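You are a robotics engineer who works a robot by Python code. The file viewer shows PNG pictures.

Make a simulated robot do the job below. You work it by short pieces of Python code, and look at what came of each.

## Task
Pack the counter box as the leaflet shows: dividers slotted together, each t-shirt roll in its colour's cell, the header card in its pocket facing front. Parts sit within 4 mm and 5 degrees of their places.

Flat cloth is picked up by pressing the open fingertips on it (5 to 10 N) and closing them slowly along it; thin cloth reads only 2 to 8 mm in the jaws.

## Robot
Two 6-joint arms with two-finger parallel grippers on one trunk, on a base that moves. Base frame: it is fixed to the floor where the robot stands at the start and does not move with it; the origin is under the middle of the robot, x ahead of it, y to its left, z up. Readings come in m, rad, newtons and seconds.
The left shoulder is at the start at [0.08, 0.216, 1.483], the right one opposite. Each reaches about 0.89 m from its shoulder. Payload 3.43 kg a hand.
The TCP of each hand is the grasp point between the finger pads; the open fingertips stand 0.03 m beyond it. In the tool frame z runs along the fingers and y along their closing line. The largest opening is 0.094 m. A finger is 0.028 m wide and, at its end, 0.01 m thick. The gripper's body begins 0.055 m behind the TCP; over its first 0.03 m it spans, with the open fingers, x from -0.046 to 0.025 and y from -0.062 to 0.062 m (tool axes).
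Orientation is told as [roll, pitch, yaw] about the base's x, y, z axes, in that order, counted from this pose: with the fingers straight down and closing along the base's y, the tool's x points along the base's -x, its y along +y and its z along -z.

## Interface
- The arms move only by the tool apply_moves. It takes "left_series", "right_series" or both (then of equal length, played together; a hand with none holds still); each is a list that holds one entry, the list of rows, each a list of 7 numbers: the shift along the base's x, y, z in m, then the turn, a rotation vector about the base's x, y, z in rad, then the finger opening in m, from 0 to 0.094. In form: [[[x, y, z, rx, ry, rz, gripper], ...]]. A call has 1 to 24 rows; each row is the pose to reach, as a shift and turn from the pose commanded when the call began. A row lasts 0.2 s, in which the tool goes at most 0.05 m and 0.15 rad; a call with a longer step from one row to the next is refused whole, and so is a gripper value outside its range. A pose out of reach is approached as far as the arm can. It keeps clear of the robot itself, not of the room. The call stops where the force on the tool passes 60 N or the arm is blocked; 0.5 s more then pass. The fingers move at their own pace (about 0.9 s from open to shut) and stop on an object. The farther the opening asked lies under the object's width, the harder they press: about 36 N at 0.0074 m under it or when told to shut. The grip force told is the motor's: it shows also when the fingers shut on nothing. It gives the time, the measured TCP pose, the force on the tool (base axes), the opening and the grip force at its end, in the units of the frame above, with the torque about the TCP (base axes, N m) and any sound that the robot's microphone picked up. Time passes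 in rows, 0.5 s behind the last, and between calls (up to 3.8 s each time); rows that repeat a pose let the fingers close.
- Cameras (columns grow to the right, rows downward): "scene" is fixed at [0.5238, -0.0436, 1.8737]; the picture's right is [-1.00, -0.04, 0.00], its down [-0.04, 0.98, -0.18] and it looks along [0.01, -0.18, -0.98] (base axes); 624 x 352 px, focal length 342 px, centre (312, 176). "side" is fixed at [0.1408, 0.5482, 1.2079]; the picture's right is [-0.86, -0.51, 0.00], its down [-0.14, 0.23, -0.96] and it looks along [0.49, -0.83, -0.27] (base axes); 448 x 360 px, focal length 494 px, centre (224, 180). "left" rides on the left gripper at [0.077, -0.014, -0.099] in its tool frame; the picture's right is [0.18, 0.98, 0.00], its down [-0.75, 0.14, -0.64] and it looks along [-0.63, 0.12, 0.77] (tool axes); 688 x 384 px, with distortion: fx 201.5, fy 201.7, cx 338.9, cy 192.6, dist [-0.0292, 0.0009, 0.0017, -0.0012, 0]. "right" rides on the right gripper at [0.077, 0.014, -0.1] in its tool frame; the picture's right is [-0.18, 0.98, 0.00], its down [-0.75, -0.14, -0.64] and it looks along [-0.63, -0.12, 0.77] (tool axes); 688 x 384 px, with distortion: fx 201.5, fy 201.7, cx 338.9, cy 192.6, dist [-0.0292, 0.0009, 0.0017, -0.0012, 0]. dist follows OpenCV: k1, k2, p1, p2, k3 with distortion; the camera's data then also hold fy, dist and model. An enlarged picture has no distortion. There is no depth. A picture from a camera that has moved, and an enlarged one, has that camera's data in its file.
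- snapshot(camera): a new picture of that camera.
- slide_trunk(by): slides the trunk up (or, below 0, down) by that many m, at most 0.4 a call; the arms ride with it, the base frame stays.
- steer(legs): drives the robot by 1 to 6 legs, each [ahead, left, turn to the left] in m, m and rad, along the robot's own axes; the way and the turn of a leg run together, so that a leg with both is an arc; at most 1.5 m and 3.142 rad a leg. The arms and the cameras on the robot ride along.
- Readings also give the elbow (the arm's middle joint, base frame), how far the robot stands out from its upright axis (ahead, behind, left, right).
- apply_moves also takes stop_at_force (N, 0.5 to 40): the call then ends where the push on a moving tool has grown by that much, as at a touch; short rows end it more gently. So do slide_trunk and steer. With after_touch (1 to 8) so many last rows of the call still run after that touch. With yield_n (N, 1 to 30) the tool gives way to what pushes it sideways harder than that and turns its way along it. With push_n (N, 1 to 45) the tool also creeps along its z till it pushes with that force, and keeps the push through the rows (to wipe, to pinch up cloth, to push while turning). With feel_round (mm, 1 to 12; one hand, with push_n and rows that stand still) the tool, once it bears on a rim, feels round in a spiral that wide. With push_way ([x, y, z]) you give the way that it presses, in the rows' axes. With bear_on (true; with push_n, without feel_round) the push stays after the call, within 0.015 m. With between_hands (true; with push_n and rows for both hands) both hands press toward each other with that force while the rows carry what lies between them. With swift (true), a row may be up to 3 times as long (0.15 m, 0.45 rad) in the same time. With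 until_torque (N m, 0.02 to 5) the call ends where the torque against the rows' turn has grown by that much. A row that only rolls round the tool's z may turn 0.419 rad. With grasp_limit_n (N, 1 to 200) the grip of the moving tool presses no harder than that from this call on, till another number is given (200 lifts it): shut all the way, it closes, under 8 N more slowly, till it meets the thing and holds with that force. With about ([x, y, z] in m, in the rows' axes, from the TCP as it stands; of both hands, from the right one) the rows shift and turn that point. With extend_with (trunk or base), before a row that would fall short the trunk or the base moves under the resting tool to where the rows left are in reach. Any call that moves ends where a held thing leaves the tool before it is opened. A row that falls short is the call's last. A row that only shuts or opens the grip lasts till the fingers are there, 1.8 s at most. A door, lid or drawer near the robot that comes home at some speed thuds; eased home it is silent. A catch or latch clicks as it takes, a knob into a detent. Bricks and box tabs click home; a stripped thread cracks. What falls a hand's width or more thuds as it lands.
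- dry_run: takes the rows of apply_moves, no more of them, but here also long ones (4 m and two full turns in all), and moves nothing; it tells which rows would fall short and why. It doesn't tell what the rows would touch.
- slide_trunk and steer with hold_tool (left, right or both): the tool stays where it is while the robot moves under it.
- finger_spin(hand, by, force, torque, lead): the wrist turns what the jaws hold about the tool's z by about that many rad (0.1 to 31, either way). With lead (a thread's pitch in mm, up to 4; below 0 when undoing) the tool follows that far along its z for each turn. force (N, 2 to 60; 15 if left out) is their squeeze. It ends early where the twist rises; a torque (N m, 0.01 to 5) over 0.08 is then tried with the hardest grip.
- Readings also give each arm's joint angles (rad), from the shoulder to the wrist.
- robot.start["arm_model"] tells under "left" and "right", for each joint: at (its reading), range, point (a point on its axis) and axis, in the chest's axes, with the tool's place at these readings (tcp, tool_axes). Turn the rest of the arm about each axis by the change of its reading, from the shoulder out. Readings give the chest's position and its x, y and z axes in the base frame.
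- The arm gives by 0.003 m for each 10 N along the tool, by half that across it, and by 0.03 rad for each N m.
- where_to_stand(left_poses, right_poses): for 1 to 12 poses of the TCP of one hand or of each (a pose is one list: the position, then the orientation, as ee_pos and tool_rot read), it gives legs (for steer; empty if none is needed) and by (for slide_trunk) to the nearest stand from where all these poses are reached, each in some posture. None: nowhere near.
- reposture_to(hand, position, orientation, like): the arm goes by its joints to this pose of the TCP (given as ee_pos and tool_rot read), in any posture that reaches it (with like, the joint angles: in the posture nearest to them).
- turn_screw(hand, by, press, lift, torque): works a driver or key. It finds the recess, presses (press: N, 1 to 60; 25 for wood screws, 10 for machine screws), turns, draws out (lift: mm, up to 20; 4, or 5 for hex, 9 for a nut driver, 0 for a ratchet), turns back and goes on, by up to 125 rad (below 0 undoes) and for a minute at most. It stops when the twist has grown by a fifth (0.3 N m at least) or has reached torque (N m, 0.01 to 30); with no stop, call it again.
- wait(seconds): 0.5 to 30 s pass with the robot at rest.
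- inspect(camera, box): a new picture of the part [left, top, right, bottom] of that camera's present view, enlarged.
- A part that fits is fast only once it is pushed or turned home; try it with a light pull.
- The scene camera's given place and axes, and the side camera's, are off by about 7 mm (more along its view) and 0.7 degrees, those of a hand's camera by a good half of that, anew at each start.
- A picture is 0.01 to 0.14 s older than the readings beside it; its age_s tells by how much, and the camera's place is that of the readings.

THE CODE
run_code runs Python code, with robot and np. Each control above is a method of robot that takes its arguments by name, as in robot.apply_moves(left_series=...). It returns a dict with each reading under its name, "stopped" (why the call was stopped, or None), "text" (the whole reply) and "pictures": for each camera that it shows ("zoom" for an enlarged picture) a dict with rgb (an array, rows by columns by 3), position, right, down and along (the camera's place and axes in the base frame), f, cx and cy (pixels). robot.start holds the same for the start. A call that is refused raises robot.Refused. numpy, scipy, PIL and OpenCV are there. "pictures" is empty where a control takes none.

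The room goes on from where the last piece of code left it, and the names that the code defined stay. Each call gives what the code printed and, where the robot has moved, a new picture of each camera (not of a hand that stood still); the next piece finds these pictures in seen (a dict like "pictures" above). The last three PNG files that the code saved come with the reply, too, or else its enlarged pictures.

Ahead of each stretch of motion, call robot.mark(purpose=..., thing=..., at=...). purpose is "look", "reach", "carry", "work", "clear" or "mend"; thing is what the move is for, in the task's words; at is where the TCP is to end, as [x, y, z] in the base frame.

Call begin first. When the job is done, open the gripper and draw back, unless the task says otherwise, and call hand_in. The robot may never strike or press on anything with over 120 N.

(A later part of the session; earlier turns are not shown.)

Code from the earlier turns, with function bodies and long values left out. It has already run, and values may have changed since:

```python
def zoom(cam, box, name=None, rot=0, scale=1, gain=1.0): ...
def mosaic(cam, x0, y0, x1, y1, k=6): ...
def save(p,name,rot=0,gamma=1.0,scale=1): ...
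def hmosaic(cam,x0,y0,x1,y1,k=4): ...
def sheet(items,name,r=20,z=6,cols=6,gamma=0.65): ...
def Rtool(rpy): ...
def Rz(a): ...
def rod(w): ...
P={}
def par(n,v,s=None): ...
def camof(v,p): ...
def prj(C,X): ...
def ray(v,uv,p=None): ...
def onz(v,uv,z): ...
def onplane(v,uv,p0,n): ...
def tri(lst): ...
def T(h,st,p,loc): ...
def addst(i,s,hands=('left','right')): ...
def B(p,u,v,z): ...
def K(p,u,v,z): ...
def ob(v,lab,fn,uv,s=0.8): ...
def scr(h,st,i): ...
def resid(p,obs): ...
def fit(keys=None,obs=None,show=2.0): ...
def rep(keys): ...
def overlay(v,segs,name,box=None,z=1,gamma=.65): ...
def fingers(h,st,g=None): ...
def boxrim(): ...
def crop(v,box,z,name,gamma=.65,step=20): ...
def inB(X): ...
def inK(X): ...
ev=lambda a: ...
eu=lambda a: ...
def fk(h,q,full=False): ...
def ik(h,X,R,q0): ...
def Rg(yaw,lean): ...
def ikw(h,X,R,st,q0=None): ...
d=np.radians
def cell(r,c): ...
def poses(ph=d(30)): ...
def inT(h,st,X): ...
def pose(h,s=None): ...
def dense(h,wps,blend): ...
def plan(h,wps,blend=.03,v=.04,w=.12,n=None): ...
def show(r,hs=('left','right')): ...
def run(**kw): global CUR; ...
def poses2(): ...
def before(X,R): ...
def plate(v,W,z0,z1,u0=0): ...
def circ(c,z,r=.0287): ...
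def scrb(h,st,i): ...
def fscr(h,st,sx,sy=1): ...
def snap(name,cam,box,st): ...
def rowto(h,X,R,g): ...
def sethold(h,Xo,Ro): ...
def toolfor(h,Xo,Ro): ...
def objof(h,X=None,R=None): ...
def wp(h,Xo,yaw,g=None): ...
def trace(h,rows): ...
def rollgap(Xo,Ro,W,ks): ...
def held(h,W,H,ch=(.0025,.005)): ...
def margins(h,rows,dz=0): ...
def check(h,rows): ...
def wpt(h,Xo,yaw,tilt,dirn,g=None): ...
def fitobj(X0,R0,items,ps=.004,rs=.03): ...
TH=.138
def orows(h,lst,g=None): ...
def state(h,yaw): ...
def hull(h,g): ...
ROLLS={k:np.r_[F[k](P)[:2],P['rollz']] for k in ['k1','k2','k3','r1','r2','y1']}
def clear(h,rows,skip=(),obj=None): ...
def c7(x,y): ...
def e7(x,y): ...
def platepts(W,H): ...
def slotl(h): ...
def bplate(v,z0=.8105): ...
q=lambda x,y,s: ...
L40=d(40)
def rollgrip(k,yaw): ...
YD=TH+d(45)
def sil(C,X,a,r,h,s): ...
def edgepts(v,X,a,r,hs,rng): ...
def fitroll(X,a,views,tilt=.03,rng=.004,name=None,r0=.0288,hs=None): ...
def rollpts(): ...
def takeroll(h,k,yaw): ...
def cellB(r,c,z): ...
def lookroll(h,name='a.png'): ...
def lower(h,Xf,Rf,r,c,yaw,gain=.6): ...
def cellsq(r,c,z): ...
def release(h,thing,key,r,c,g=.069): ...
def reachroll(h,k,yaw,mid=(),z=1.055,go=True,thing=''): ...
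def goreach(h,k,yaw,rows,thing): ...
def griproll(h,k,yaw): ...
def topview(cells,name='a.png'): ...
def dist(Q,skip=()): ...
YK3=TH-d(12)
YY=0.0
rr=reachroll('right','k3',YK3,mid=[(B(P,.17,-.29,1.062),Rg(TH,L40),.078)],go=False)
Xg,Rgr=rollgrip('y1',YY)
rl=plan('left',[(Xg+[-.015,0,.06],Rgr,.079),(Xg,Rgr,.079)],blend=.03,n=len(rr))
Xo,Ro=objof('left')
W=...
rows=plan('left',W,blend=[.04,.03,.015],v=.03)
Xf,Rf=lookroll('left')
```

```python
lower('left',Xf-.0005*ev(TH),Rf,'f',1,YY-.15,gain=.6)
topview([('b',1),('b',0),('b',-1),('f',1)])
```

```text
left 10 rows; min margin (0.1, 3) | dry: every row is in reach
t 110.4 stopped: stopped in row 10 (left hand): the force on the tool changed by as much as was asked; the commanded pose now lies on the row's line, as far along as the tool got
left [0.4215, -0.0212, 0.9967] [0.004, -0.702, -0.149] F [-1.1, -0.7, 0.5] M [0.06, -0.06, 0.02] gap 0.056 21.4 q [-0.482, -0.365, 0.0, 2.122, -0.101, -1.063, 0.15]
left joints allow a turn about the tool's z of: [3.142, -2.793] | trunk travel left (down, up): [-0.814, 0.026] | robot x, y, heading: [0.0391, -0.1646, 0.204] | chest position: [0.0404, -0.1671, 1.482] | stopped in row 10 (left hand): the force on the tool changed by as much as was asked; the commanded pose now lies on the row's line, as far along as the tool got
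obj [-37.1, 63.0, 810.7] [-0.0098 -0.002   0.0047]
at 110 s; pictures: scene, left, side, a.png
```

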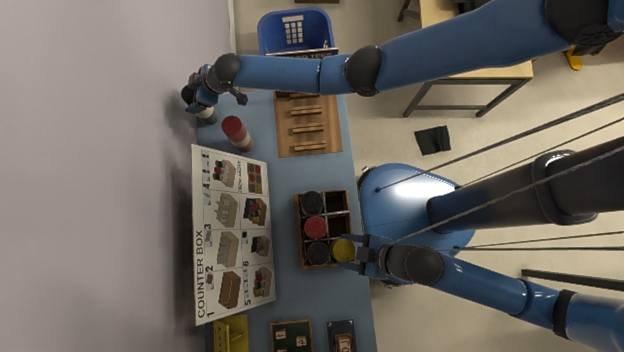

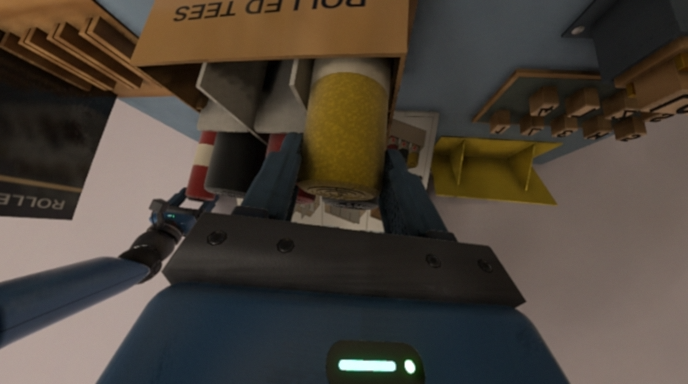

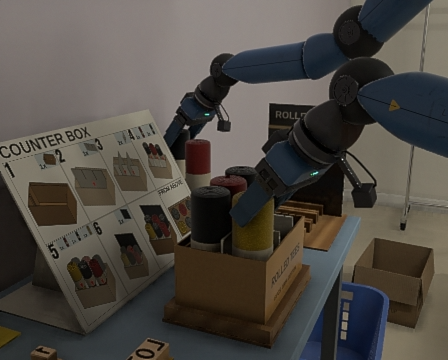

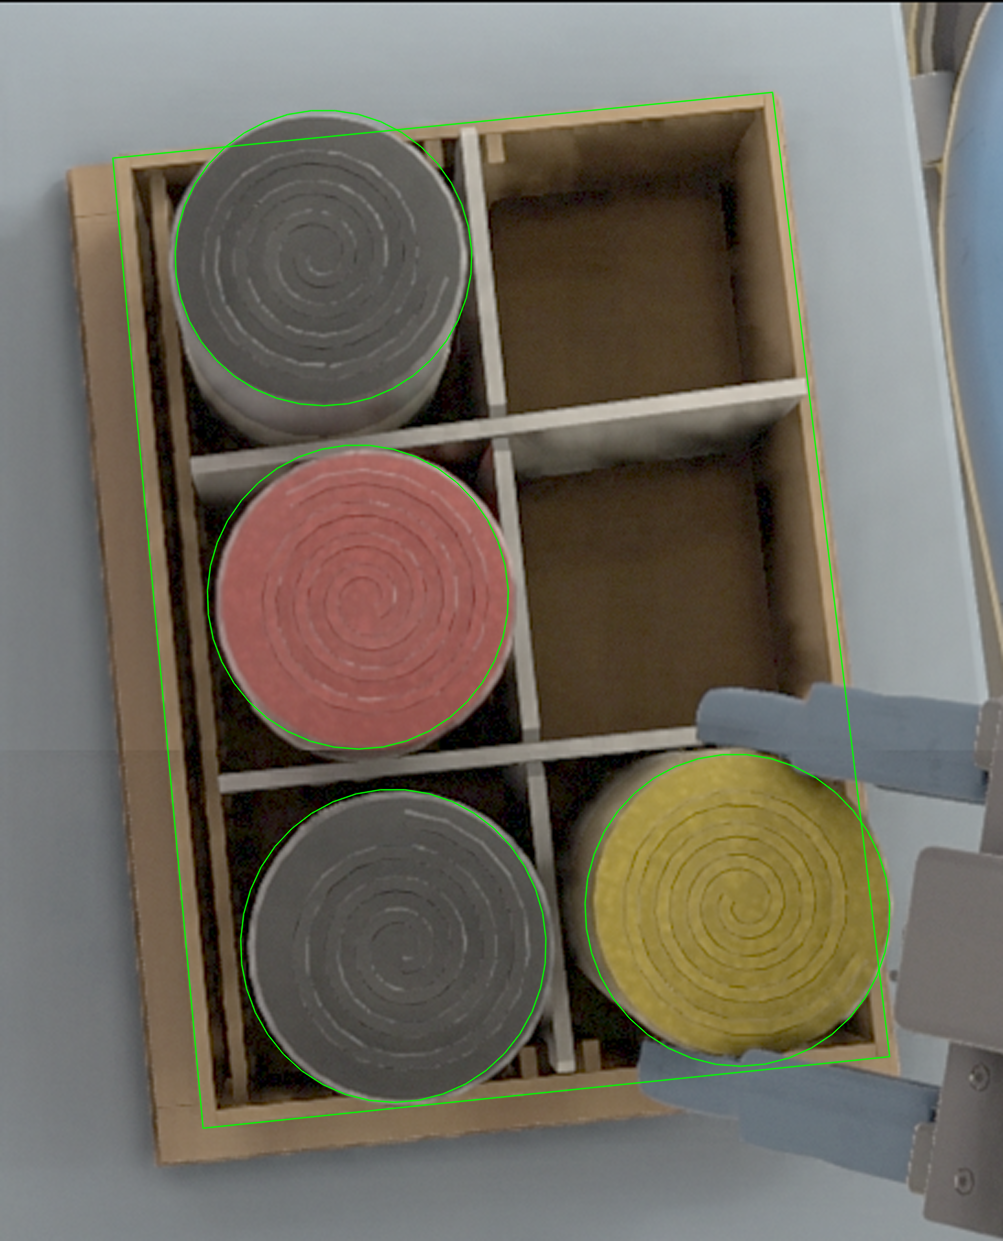

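```python
release('left','yellow t-shirt roll','f1','f',1,g=.072)
ROLLS['f1']=ROLLS['f1']-.0018*ev(TH); ROLLS['b0']=ROLLS['b0']-.0013*eu(TH)
X0,Rc=pose('left')
rl=plan('left',[(X0+[-.015,.002,.065],Rc,.076),(np.array([.46,.17,1.16]),Rg(d(10),L40),.08)],blend=.03); check('left',rl); clear('left',rl)
robot.mark(purpose='clear',thing='yellow t-shirt roll',at=[.46,.17,1.16])
run(left=rl)
robot.mark(purpose='reach',thing='black t-shirt roll',at=rollgrip('k3',YK3)[0].round(4).tolist())
griproll('right','k3',YK3)
Xo,Ro=objof('right')
dg=-eu(YD)
W=[wp('right',Xo+[0,0,.05],YK3),wp('right',B(P,.2,-.385,.92),TH-d(8)),wp('right',B(P,.09,-.33,.96),TH+d(5)),wp('right',cellB('f',0,.96)-.14*ev(TH)-.005*eu(TH),YD),wp('right',cellB('f',0,.96)+.005*dg,YD),wp('right',cellB('f',0,.949)+.0015*dg,YD)]
rows=plan('right',W,blend=[.03,.05,.05,.04,.015],v=.036); print(margins('right',rows)); clear('right',rows,obj=rollpts()); check('right',rows)
```

```text
t 111.0 stopped: None
left [0.4217, -0.0211, 0.9962] [0.004, -0.698, -0.15] F [0.9, 0.4, -0.2] M [-0.01, -0.04, -0.03] gap 0.072 0.0 q [-0.482, -0.365, 0.0, 2.122, -0.101, -1.063, 0.15]
left_mean force: [-0.25, -0.31, 0.31] | right_mean force: [-0.07, 0.07, -0.04] | left joints allow a turn about the tool's z of: [3.142, -2.793] | trunk travel left (down, up): [-0.814, 0.026] | robot x, y, heading: [0.0391, -0.1646, 0.204] | chest position: [0.0408, -0.167, 1.482]
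left 10 rows; min margin (0.14, 3) | dry: every row is in reach
hand [(7, 'f1'), (7, 'f1'), (12, 'f1'), (36, 'f1'), (53, 'f1'), (69, 'f1'), (92, 'f1'), (120, 'b1'), (144, 'b1'), (160, 'b1')]
t 113.4 stopped: None
left [0.4601, 0.1708, 1.1598] [0.009, -0.699, 0.166] F [0.3, -0.4, -0.9] M [0.0, -0.02, -0.01] gap 0.0794 0.2 q [0.126, -0.049, 0.0, 2.407, 0.096, -1.663, -0.113]
left joints allow a turn about the tool's z of: [2.793, -2.967] | trunk travel left (down, up): [-0.814, 0.026] | robot x, y, heading: [0.039, -0.1646, 0.204] | chest position: [0.0405, -0.1671, 1.482]
t 115.1 stopped: None
right [0.8544, -0.432, 0.9862] [-0.002, -0.701, -0.07] F [0.5, -0.5, 1.8] M [-0.02, -0.09, 0.0] gap 0.0556 23.0 q [0.307, 0.67, 0.0, 0.768, 0.035, -0.74, -0.056]
left_mean force: [0.09, 0.2, 0.01] | right_mean force: [0.02, -0.24, 0.25] | right joints allow a turn about the tool's z of: [2.967, -2.967] | trunk travel left (down, up): [-0.814, 0.026] | robot x, y, heading: [0.039, -0.1646, 0.204] | chest position: [0.0401, -0.1669, 1.482]
hold [-15.8  -0.3 185.5]
[(0.79, 3), (0.91, 3), (0.98, 5), (0.87, 5), (0.77, 5), (0.68, 5), (0.59, 5), (0.52, 5), (0.45, 3), (0.34, 3), (0.26, 3), (0.2, 3), (0.15, 3), (0.11, 3), (0.07, 3), (0.04, 3), (0.04, 3), (0.06, 3), (0.09, 3), (0.12, 3), (0.16, 3)]
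hand [(27, 'r2'), (28, 'wall'), (37, 'wall'), (63, 'wall'), (63, 'r2'), (67, 'card'), (62, 'card'), (60, 'card'), (62, 'card'), (78, 'card'), (102, 'card'), (129, 'card'), (156, 'card'), (145, 'b-1'), (140, 'b-1'), (136, 'b-1'), (125, 'b-1'), (116, 'b-1'), (114, 'b-1'), (114, 'b-1'), (105, 'f1')]
load [(21, 'wall'), (21, 'wall'), (30, 'wall'), (53, 'r2'), (38, 'r2'), (31, 'r2'), (30, 'r2'), (34, 'r2'), (46, 'r2'), (65, 'r2'), (86, 'r2'), (109, 'r2'), (110, 'b-1'), (79, 'dl'), (51, 'dl'), (30, 'dl'), (21, 'dl'), (12, 'b-1'), (13, 'b-1'), (10, 'b0'), (7, 'f1')]
right 21 rows; min margin (0.04, 3) | dry: every row is in reach
at 115 s; pictures: scene, right, left, side
```

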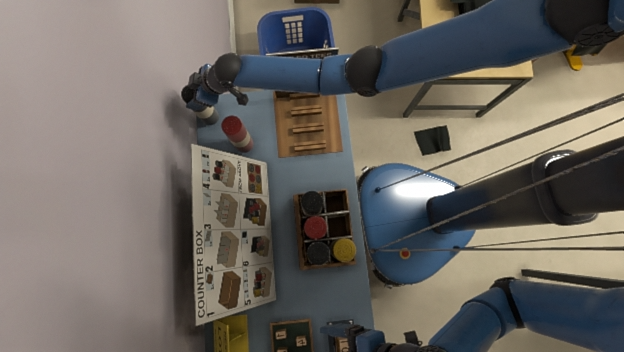

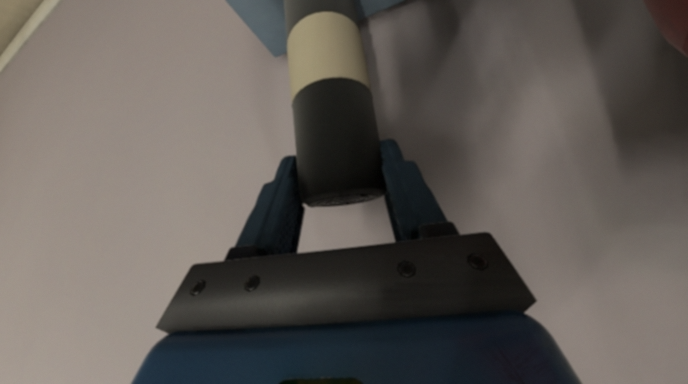

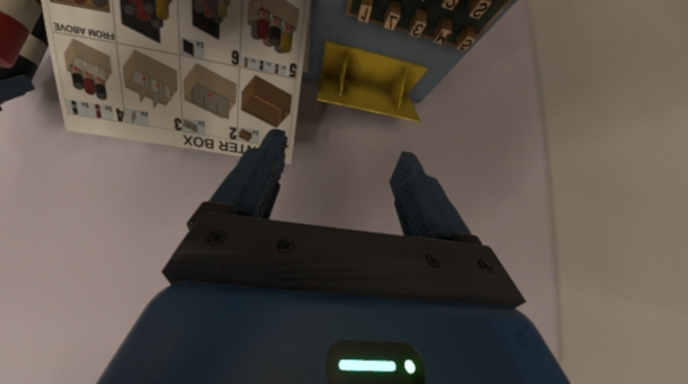

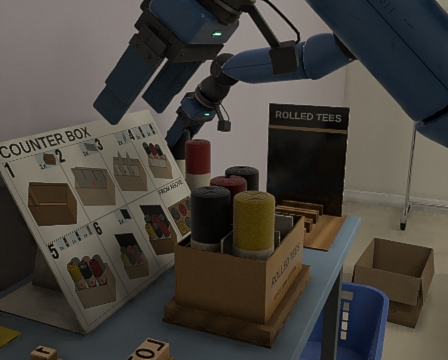

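```python
robot.mark(purpose='carry',thing='black t-shirt roll',at=wp('right',cellB('f',0,.811),YD)[0].round(4).tolist())
CUR=robot.slide_trunk(by=.025); show(CUR,('right',))
Xo,Ro=objof('right')
W=[wp('right',B(P,.2,-.388,.92),TH-d(8)),wp('right',B(P,.09,-.33,.96),TH+d(5)),wp('right',cellB('f',0,.96)-.12*ev(TH)-.022*eu(TH),YD),wp('right',cellB('f',0,.96)+.008*dg,YD),wp('right',cellB('f',0,.949)+.0015*dg,YD)]
rows=plan('right',W,blend=[.05,.05,.04,.015],v=.034); print(margins('right',rows)); clear('right',rows,obj=rollpts()); check('right',rows)
```

```text
t 116.1 stopped: None
right [0.8535, -0.4326, 1.0105] [-0.002, -0.695, -0.068] F [0.6, 0.7, -1.9] M [0.01, 0.05, -0.04] gap 0.0556 23.2 q [0.307, 0.674, 0.0, 0.759, 0.035, -0.738, -0.056]
trunk travel left (down, up): [-0.839, 0.001] | robot x, y, heading: [0.0389, -0.1646, 0.204] | chest position: [0.0405, -0.1663, 1.5072]
[(0.84, 3), (1.01, 3), (0.99, 5), (0.89, 5), (0.79, 5), (0.71, 5), (0.64, 5), (0.57, 5), (0.47, 3), (0.38, 3), (0.3, 3), (0.25, 3), (0.2, 3), (0.15, 3), (0.12, 3), (0.08, 3), (0.06, 3), (0.07, 3), (0.09, 3), (0.13, 3), (0.17, 3), (0.21, 3)]
hand [(32, 'wall'), (44, 'wall'), (57, 'r2'), (55, 'r2'), (59, 'r2'), (63, 'card'), (58, 'card'), (59, 'card'), (64, 'card'), (81, 'card'), (103, 'card'), (128, 'card'), (152, 'card'), (147, 'b-1'), (140, 'b-1'), (139, 'b-1'), (137, 'b-1'), (126, 'b-1'), (118, 'b-1'), (115, 'b-1'), (113, 'b-1'), (105, 'f1')]
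load [(25, 'wall'), (37, 'wall'), (55, 'r2'), (42, 'r2'), (36, 'r2'), (33, 'r2'), (33, 'r2'), (39, 'r2'), (51, 'r2'), (69, 'r2'), (88, 'r2'), (109, 'r2'), (116, 'b-1'), (88, 'dl'), (61, 'dl'), (41, 'dl'), (31, 'dl'), (27, 'dl'), (19, 'x2'), (19, 'x2'), (12, 'b0'), (7, 'f1')]
right 22 rows; min margin (0.06, 3) | dry: every row is in reach
at 116 s; pictures: scene, right, left, side
```

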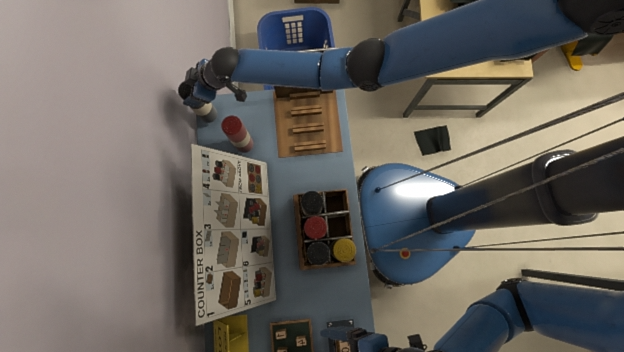

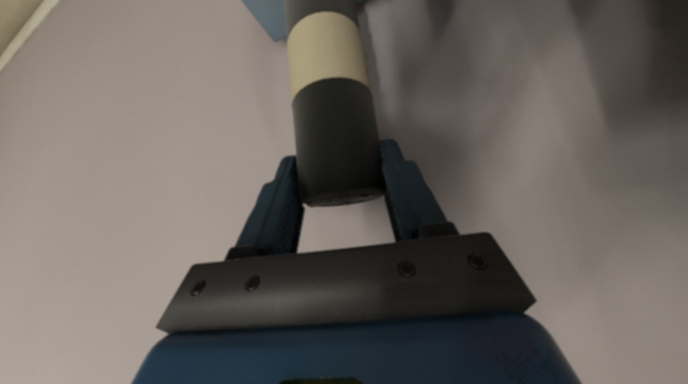

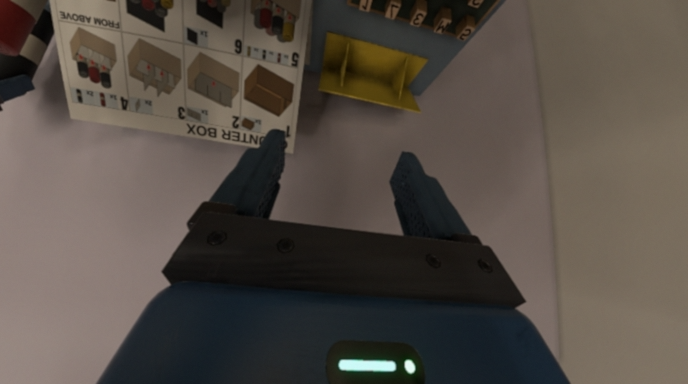

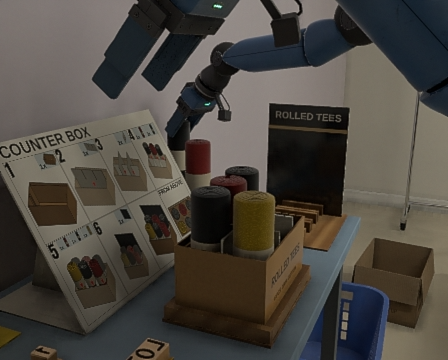

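```python
run(right=rows); state('right',YD)
Xf,Rf=lookroll('right'); print('target',inB(cellB('f',0,0)))
```

```text
t 121.0 stopped: None
right [0.4372, -0.1001, 1.1344] [-0.006, -0.704, 0.925] F [-0.3, -0.6, -1.6] M [-0.02, -0.02, 0.0] gap 0.0556 23.1 q [-0.476, -0.195, 0.0, 2.358, 0.152, -1.475, -0.204]
right joints allow a turn about the tool's z of: [3.142, -2.793] | trunk travel left (down, up): [-0.839, 0.001] | robot x, y, heading: [0.039, -0.1646, 0.204] | chest position: [0.0404, -0.1664, 1.5072]
obj [-36.6, -0.5, 948.9] [-0.003  -0.003  -0.0024]
{'D27': (44, 45), 'S27': (47, 49), 'H27': (39, 42)} r 29.07 bottom [-36.1, -0.0, 948.9] top [-37.8, -0.6, 1138.9]
target [-36.4  -0.3   0. ]
at 121 s; pictures: scene, right, side, a.png
```

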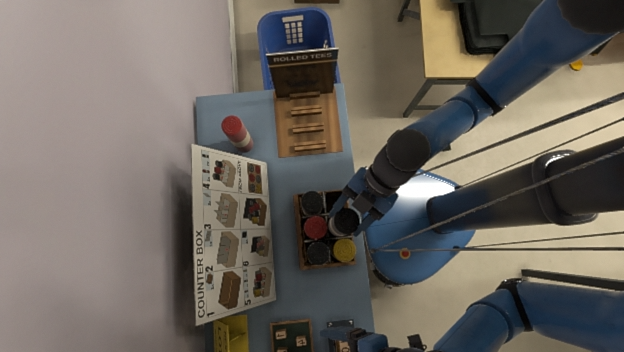

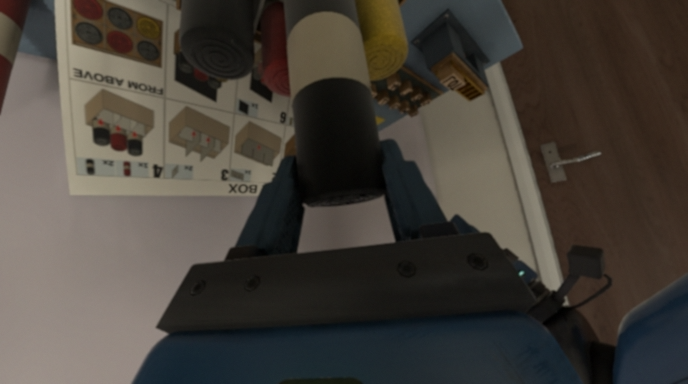

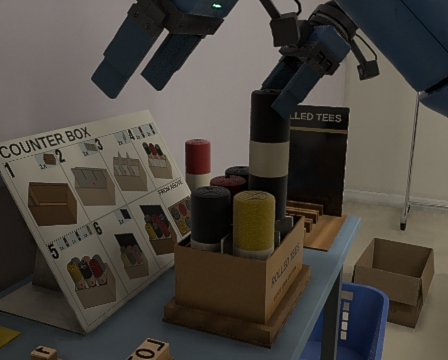

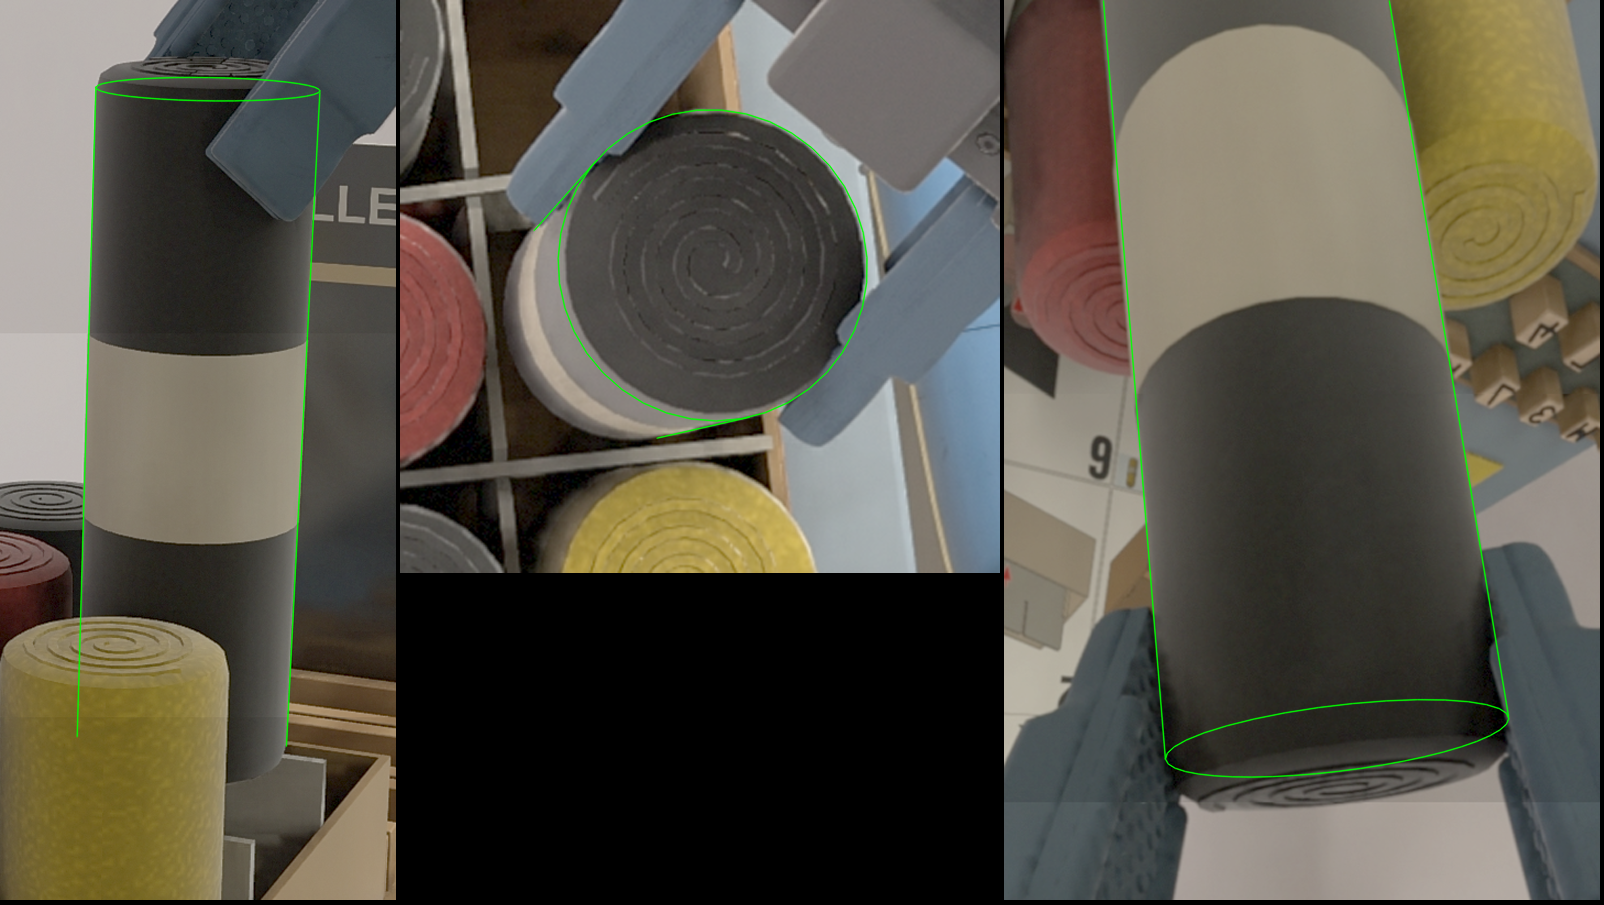

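```python
lower('right',Xf,Rf,'f',0,YD,gain=.6)
topview([('b',1),('b',0),('b',-1),('f',1),('f',0)])
```

```text
right 10 rows; min margin (0.22, 3) | dry: every row is in reach
t 127.7 stopped: stopped in row 10 (right hand): the force on the tool changed by as much as was asked; the commanded pose now lies on the row's line, as far along as the tool got
right [0.4382, -0.0977, 0.9966] [0.003, -0.699, 0.918] F [0.8, 0.1, 0.2] M [0.02, 0.0, -0.02] gap 0.0556 23.2 q [-0.475, -0.284, 0.0, 1.984, 0.185, -1.025, -0.284]
right joints allow a turn about the tool's z of: [3.316, -2.618] | trunk travel left (down, up): [-0.84, 0.0] | robot x, y, heading: [0.0391, -0.1646, 0.204] | chest position: [0.039, -0.1667, 1.5079] | stopped in row 10 (right hand): the force on the tool changed by as much as was asked; the commanded pose now lies on the row's line, as far along as the tool got
obj [-36.3, 2.4, 811.1] [ 0.0028 -0.0036 -0.0036]
at 128 s; pictures: scene, right, side, a.png
```

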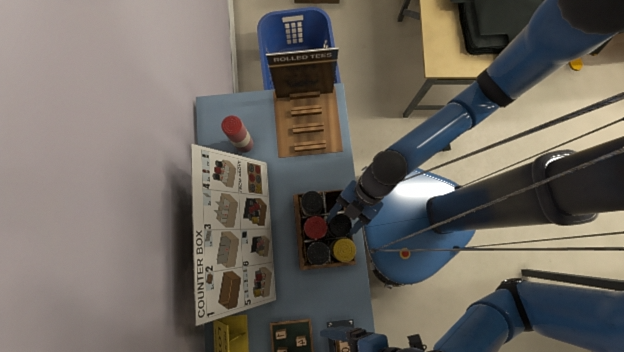

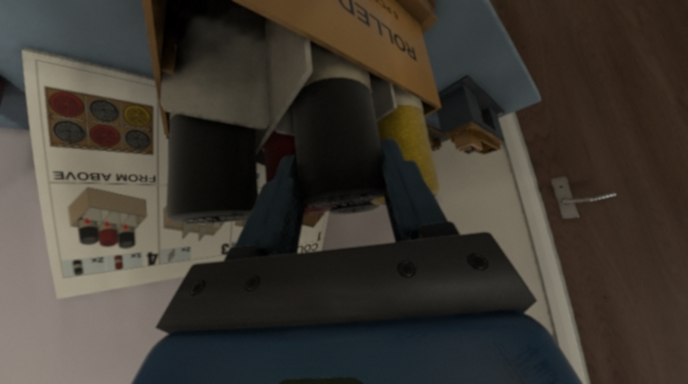

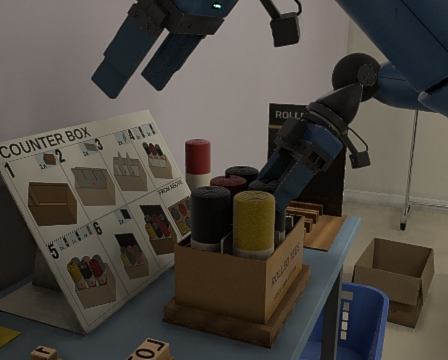

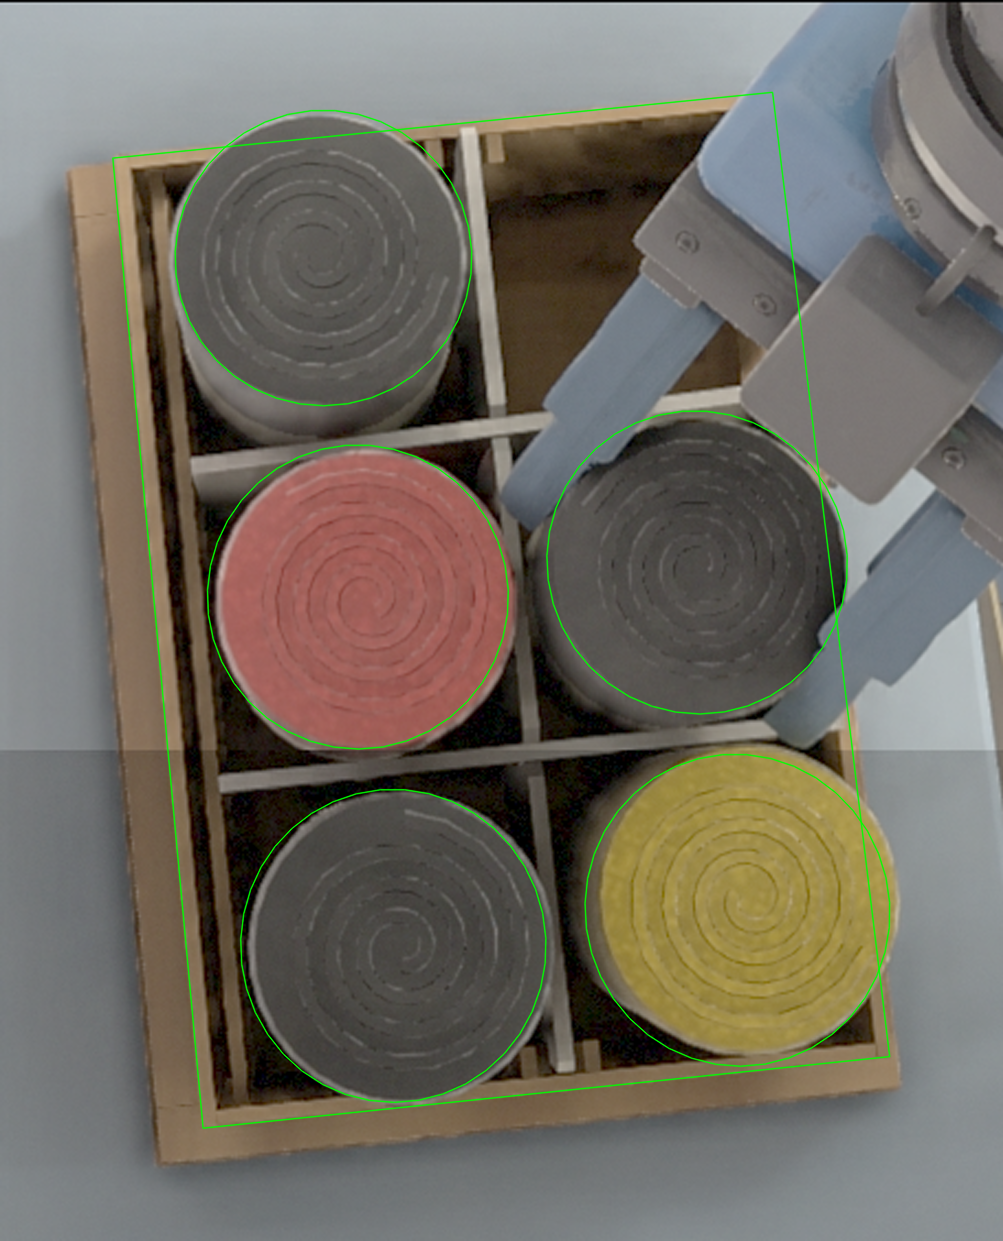

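```python
release('right','black t-shirt roll','f0','f',0,g=.066)
ROLLS['f0']=ROLLS['f0']+.0018*ev(TH)
YR=TH+d(8)
X0,Rc=pose('right'); Xg,Rgr=rollgrip('r2',YR)
W=[(X0+.028*dg+[0,0,.063],Rc,.068),(np.r_[(Xg-.02*eu(YR))[:2],1.055],Rgr,.078),(Xg,Rgr,.078)]
rows=plan('right',W,blend=.03); check('right',rows); clear('right',rows)
```

```text
t 128.4 stopped: None
right [0.4381, -0.0977, 0.9963] [0.003, -0.699, 0.918] F [-0.1, -0.4, 0.4] M [-0.02, 0.01, -0.02] gap 0.0666 0.0 q [-0.475, -0.284, 0.0, 1.983, 0.185, -1.023, -0.284]
left_mean force: [-0.32, 0.29, -0.37] | right_mean force: [0.16, 0.03, 0.51] | right joints allow a turn about the tool's z of: [3.316, -2.618] | trunk travel left (down, up): [-0.84, 0.0] | robot x, y, heading: [0.039, -0.1646, 0.204] | chest position: [0.0391, -0.1667, 1.5079]
right 15 rows; min margin (0.36, 3) | dry: every row is in reach
hand [(2, 'f1'), (4, 'f0'), (11, 'f0'), (26, 'f0'), (28, 'f0'), (25, 'b-1'), (25, 'b-1'), (34, 'b-1'), (65, 'b-1'), (58, 'r2'), (41, 'r2'), (33, 'r2'), (13, 'r2'), (10, 'r2'), (10, 'r2')]
at 128 s; pictures: scene, right, side
```

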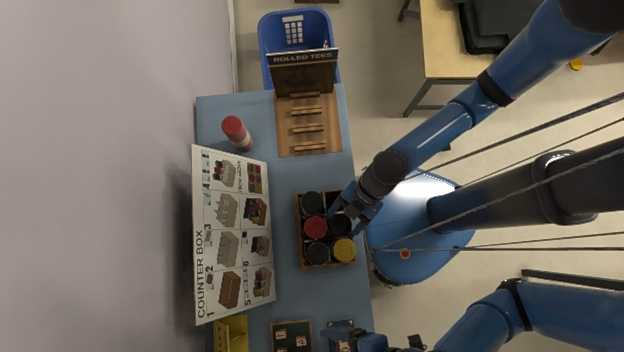

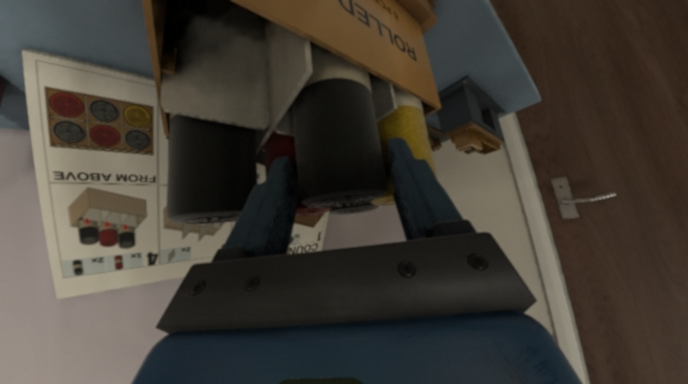

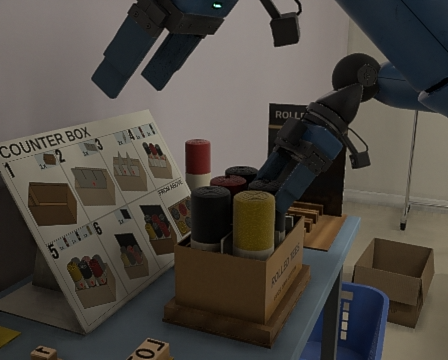

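```python
goreach('right','r2',YR,rows,'red t-shirt roll')
griproll('right','r2',YR)
Xo,Ro=objof('right')
W=[wp('right',Xo+[0,0,.05],YR),wp('right',B(P,.11,-.26,.96),TH+d(25)),wp('right',cellB('f',-1,.96)-.1*ev(TH)-.008*eu(TH),YD),wp('right',cellB('f',-1,.96)+.007*dg,YD),wp('right',cellB('f',-1,.949)+.0015*dg,YD)]
rows=plan('right',W,blend=[.03,.05,.04,.015],v=.034); print(margins('right',rows)); clear('right',rows,obj=rollpts()); check('right',rows)
topview([('b',1),('b',0),('b',-1),('f',1),('f',0)])
```

```text
t 131.8 stopped: None
right [0.7336, -0.3502, 0.9864] [0.004, -0.697, 0.278] F [-0.5, -0.5, -0.1] M [0.01, -0.03, -0.02] gap 0.0774 0.0 q [0.257, 0.257, 0.0, 1.356, 0.264, -0.96, -0.414]
right joints allow a turn about the tool's z of: [3.316, -2.443] | trunk travel left (down, up): [-0.84, 0.0] | robot x, y, heading: [0.039, -0.1646, 0.204] | chest position: [0.0394, -0.1666, 1.5079]
off [-0.5 -1.4 -0.3]
t 133.4 stopped: None
right [0.7335, -0.3502, 0.9868] [0.003, -0.695, 0.278] F [0.5, 0.2, -0.3] M [-0.04, 0.03, -0.02] gap 0.0558 22.5 q [0.255, 0.257, 0.0, 1.36, 0.262, -0.963, -0.412]
left_mean force: [0.07, -0.05, 0.03] | right_mean force: [0.07, 0.18, -0.09] | right joints allow a turn about the tool's z of: [3.316, -2.443] | trunk travel left (down, up): [-0.84, 0.0] | robot x, y, heading: [0.039, -0.1646, 0.204] | chest position: [0.0395, -0.1667, 1.5079]
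hold [-17.   -0.3 186.1]
[(1.01, 5), (0.94, 5), (0.84, 5), (0.74, 5), (0.64, 5), (0.54, 5), (0.45, 5), (0.38, 5), (0.34, 3), (0.27, 3), (0.2, 3), (0.14, 3), (0.1, 3), (0.09, 3), (0.1, 3), (0.11, 3), (0.14, 3)]
hand [(36, 'leaflet'), (41, 'leaflet'), (52, 'leaflet'), (75, 'leaflet'), (102, 'leaflet'), (116, 'card'), (132, 'card'), (146, 'card'), (154, 'card'), (148, 'b-1'), (145, 'b-1'), (144, 'b-1'), (145, 'b-1'), (135, 'b-1'), (123, 'b-1'), (116, 'b-1'), (106, 'b-1')]
load [(37, 'leaflet'), (37, 'leaflet'), (33, 'leaflet'), (29, 'leaflet'), (29, 'leaflet'), (44, 'leaflet'), (64, 'leaflet'), (90, 'leaflet'), (110, 'box'), (92, 'b-1'), (76, 'dl'), (60, 'dl'), (43, 'dl'), (27, 'dl'), (18, 'b-1'), (12, 'b-1'), (9, 'x2')]
right 17 rows; min margin (0.09, 3) | dry: every row is in reach
at 133 s; pictures: scene, right, side, a.png
```

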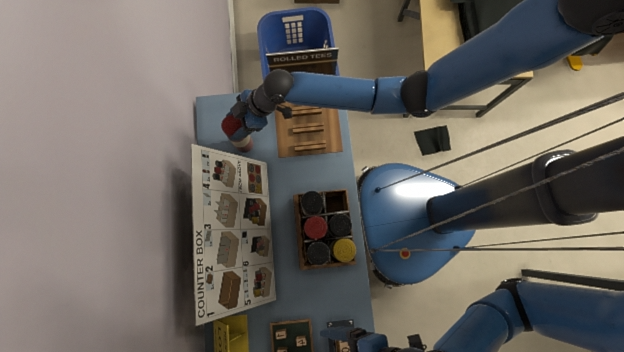

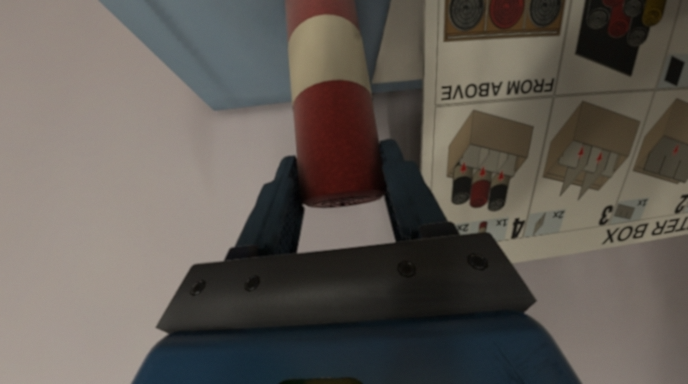

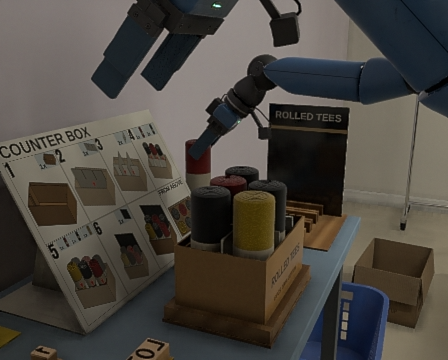

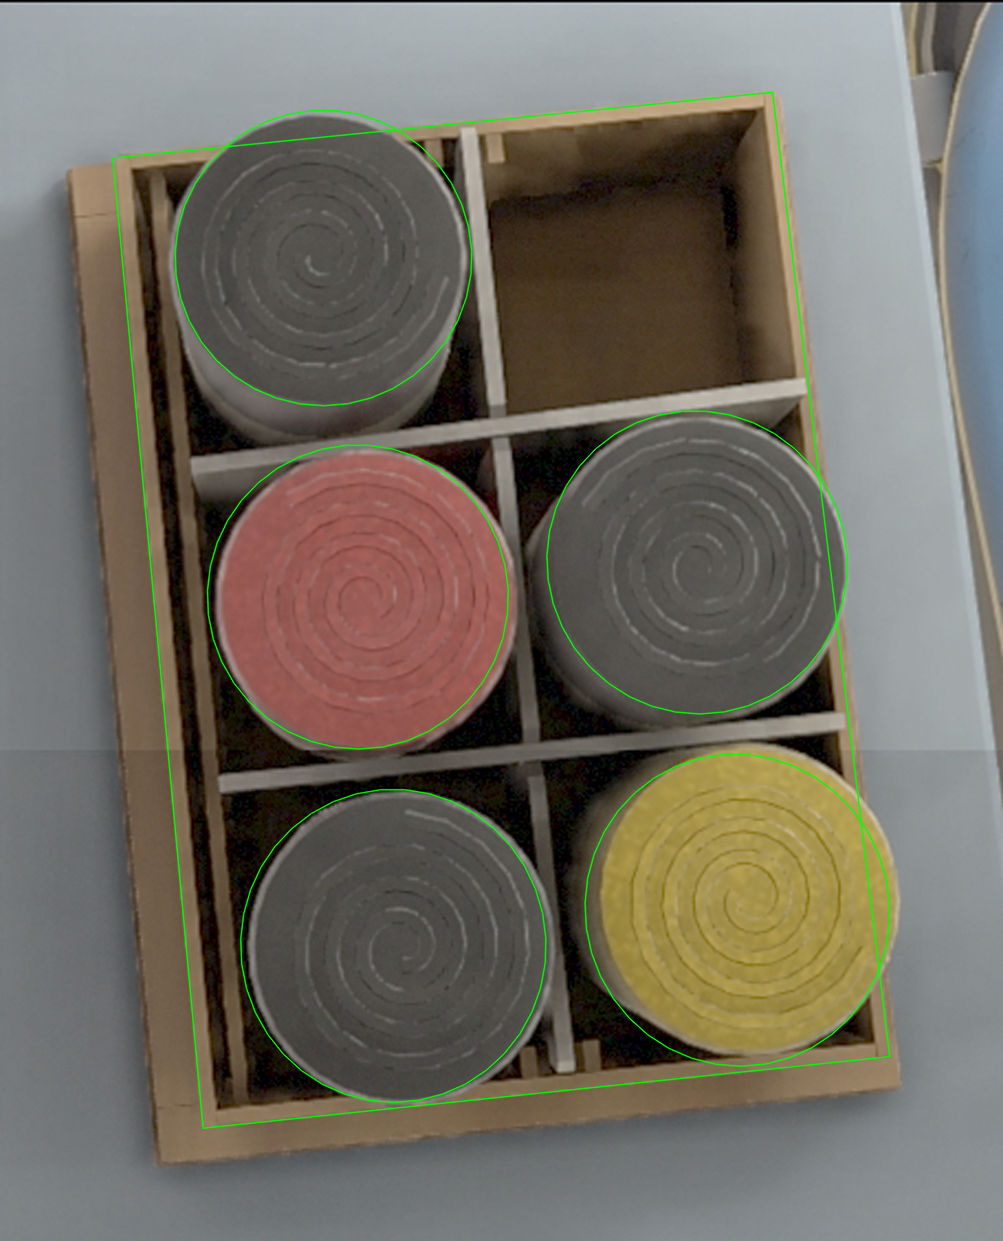

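```python
robot.mark(purpose='carry',thing='red t-shirt roll',at=wp('right',cellB('f',-1,.811),YD)[0].round(4).tolist())
run(right=rows); state('right',YD)
Xf,Rf=lookroll('right'); print('target',inB(cellB('f',-1,0)))
```

```text
t 137.2 stopped: None
right [0.4455, -0.1687, 1.1356] [0.0, -0.697, 0.922] F [0.0, 0.3, -1.9] M [-0.02, 0.0, -0.02] gap 0.0558 22.2 q [-0.211, -0.274, 0.0, 2.428, 0.319, -1.525, -0.421]
right joints allow a turn about the tool's z of: [3.316, -2.443] | trunk travel left (down, up): [-0.84, 0.0] | robot x, y, heading: [0.039, -0.1646, 0.204] | chest position: [0.0393, -0.1667, 1.5079]
obj [-37.2, -68.8, 949.5] [-0.0023 -0.002  -0.0037]
{'D30': (45, 47), 'S30': (46, 49), 'H30': (41, 44)} r 29.13 bottom [-38.3, -67.8, 949.5] top [-37.7, -68.8, 1139.5]
target [-36.4 -66.2   0. ]
at 137 s; pictures: scene, right, side, a.png
```

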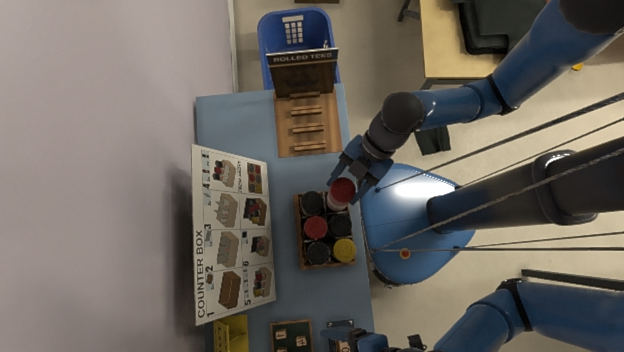

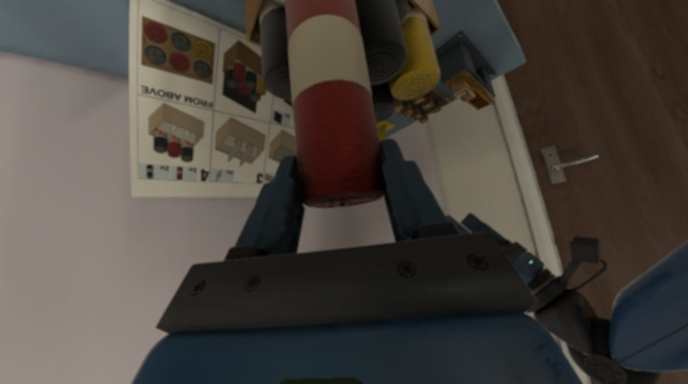

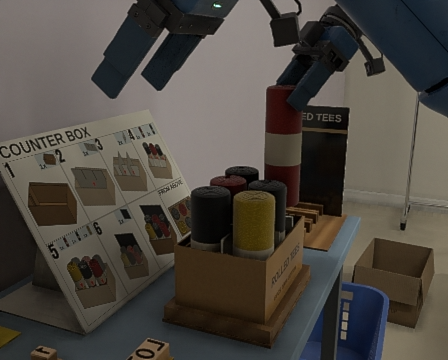

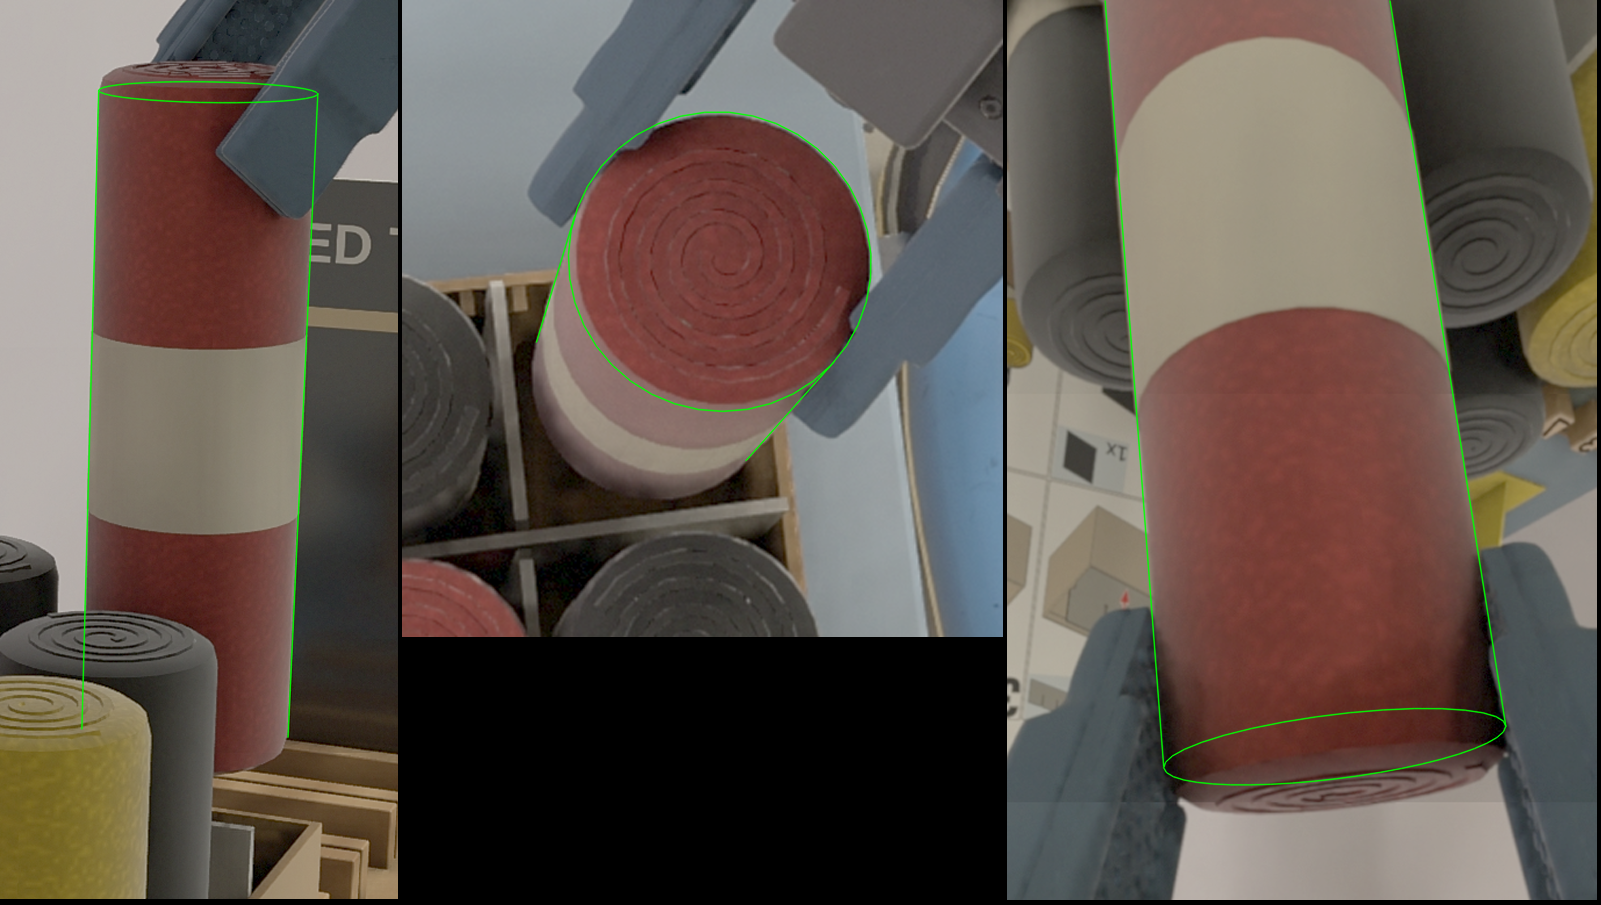

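```python
lower('right',Xf+.0008*ev(TH),Rf,'f',-1,YD,gain=.65)
ALL=[(r,c) for r in 'bf' for c in (1,0,-1)]
topview(ALL)
```

```text
right 10 rows; min margin (0.16, 3) | dry: every row is in reach
t 143.8 stopped: stopped in row 10 (right hand): the force on the tool changed by as much as was asked; the commanded pose now lies on the row's line, as far along as the tool got
right [0.4465, -0.1667, 0.996] [0.0, -0.697, 0.922] F [-1.3, 0.5, 0.0] M [0.0, 0.02, 0.01] gap 0.0558 22.2 q [-0.211, -0.365, 0.0, 2.044, 0.365, -1.075, -0.585]
right joints allow a turn about the tool's z of: [3.491, -2.269] | trunk travel left (down, up): [-0.839, 0.001] | robot x, y, heading: [0.039, -0.1646, 0.204] | chest position: [0.0391, -0.1666, 1.5079] | stopped in row 10 (right hand): the force on the tool changed by as much as was asked; the commanded pose now lies on the row's line, as far along as the tool got
obj [-37.1, -65.1, 809.9] [ 0.0059 -0.0015 -0.0037]
at 144 s; pictures: scene, right, side, a.png
```

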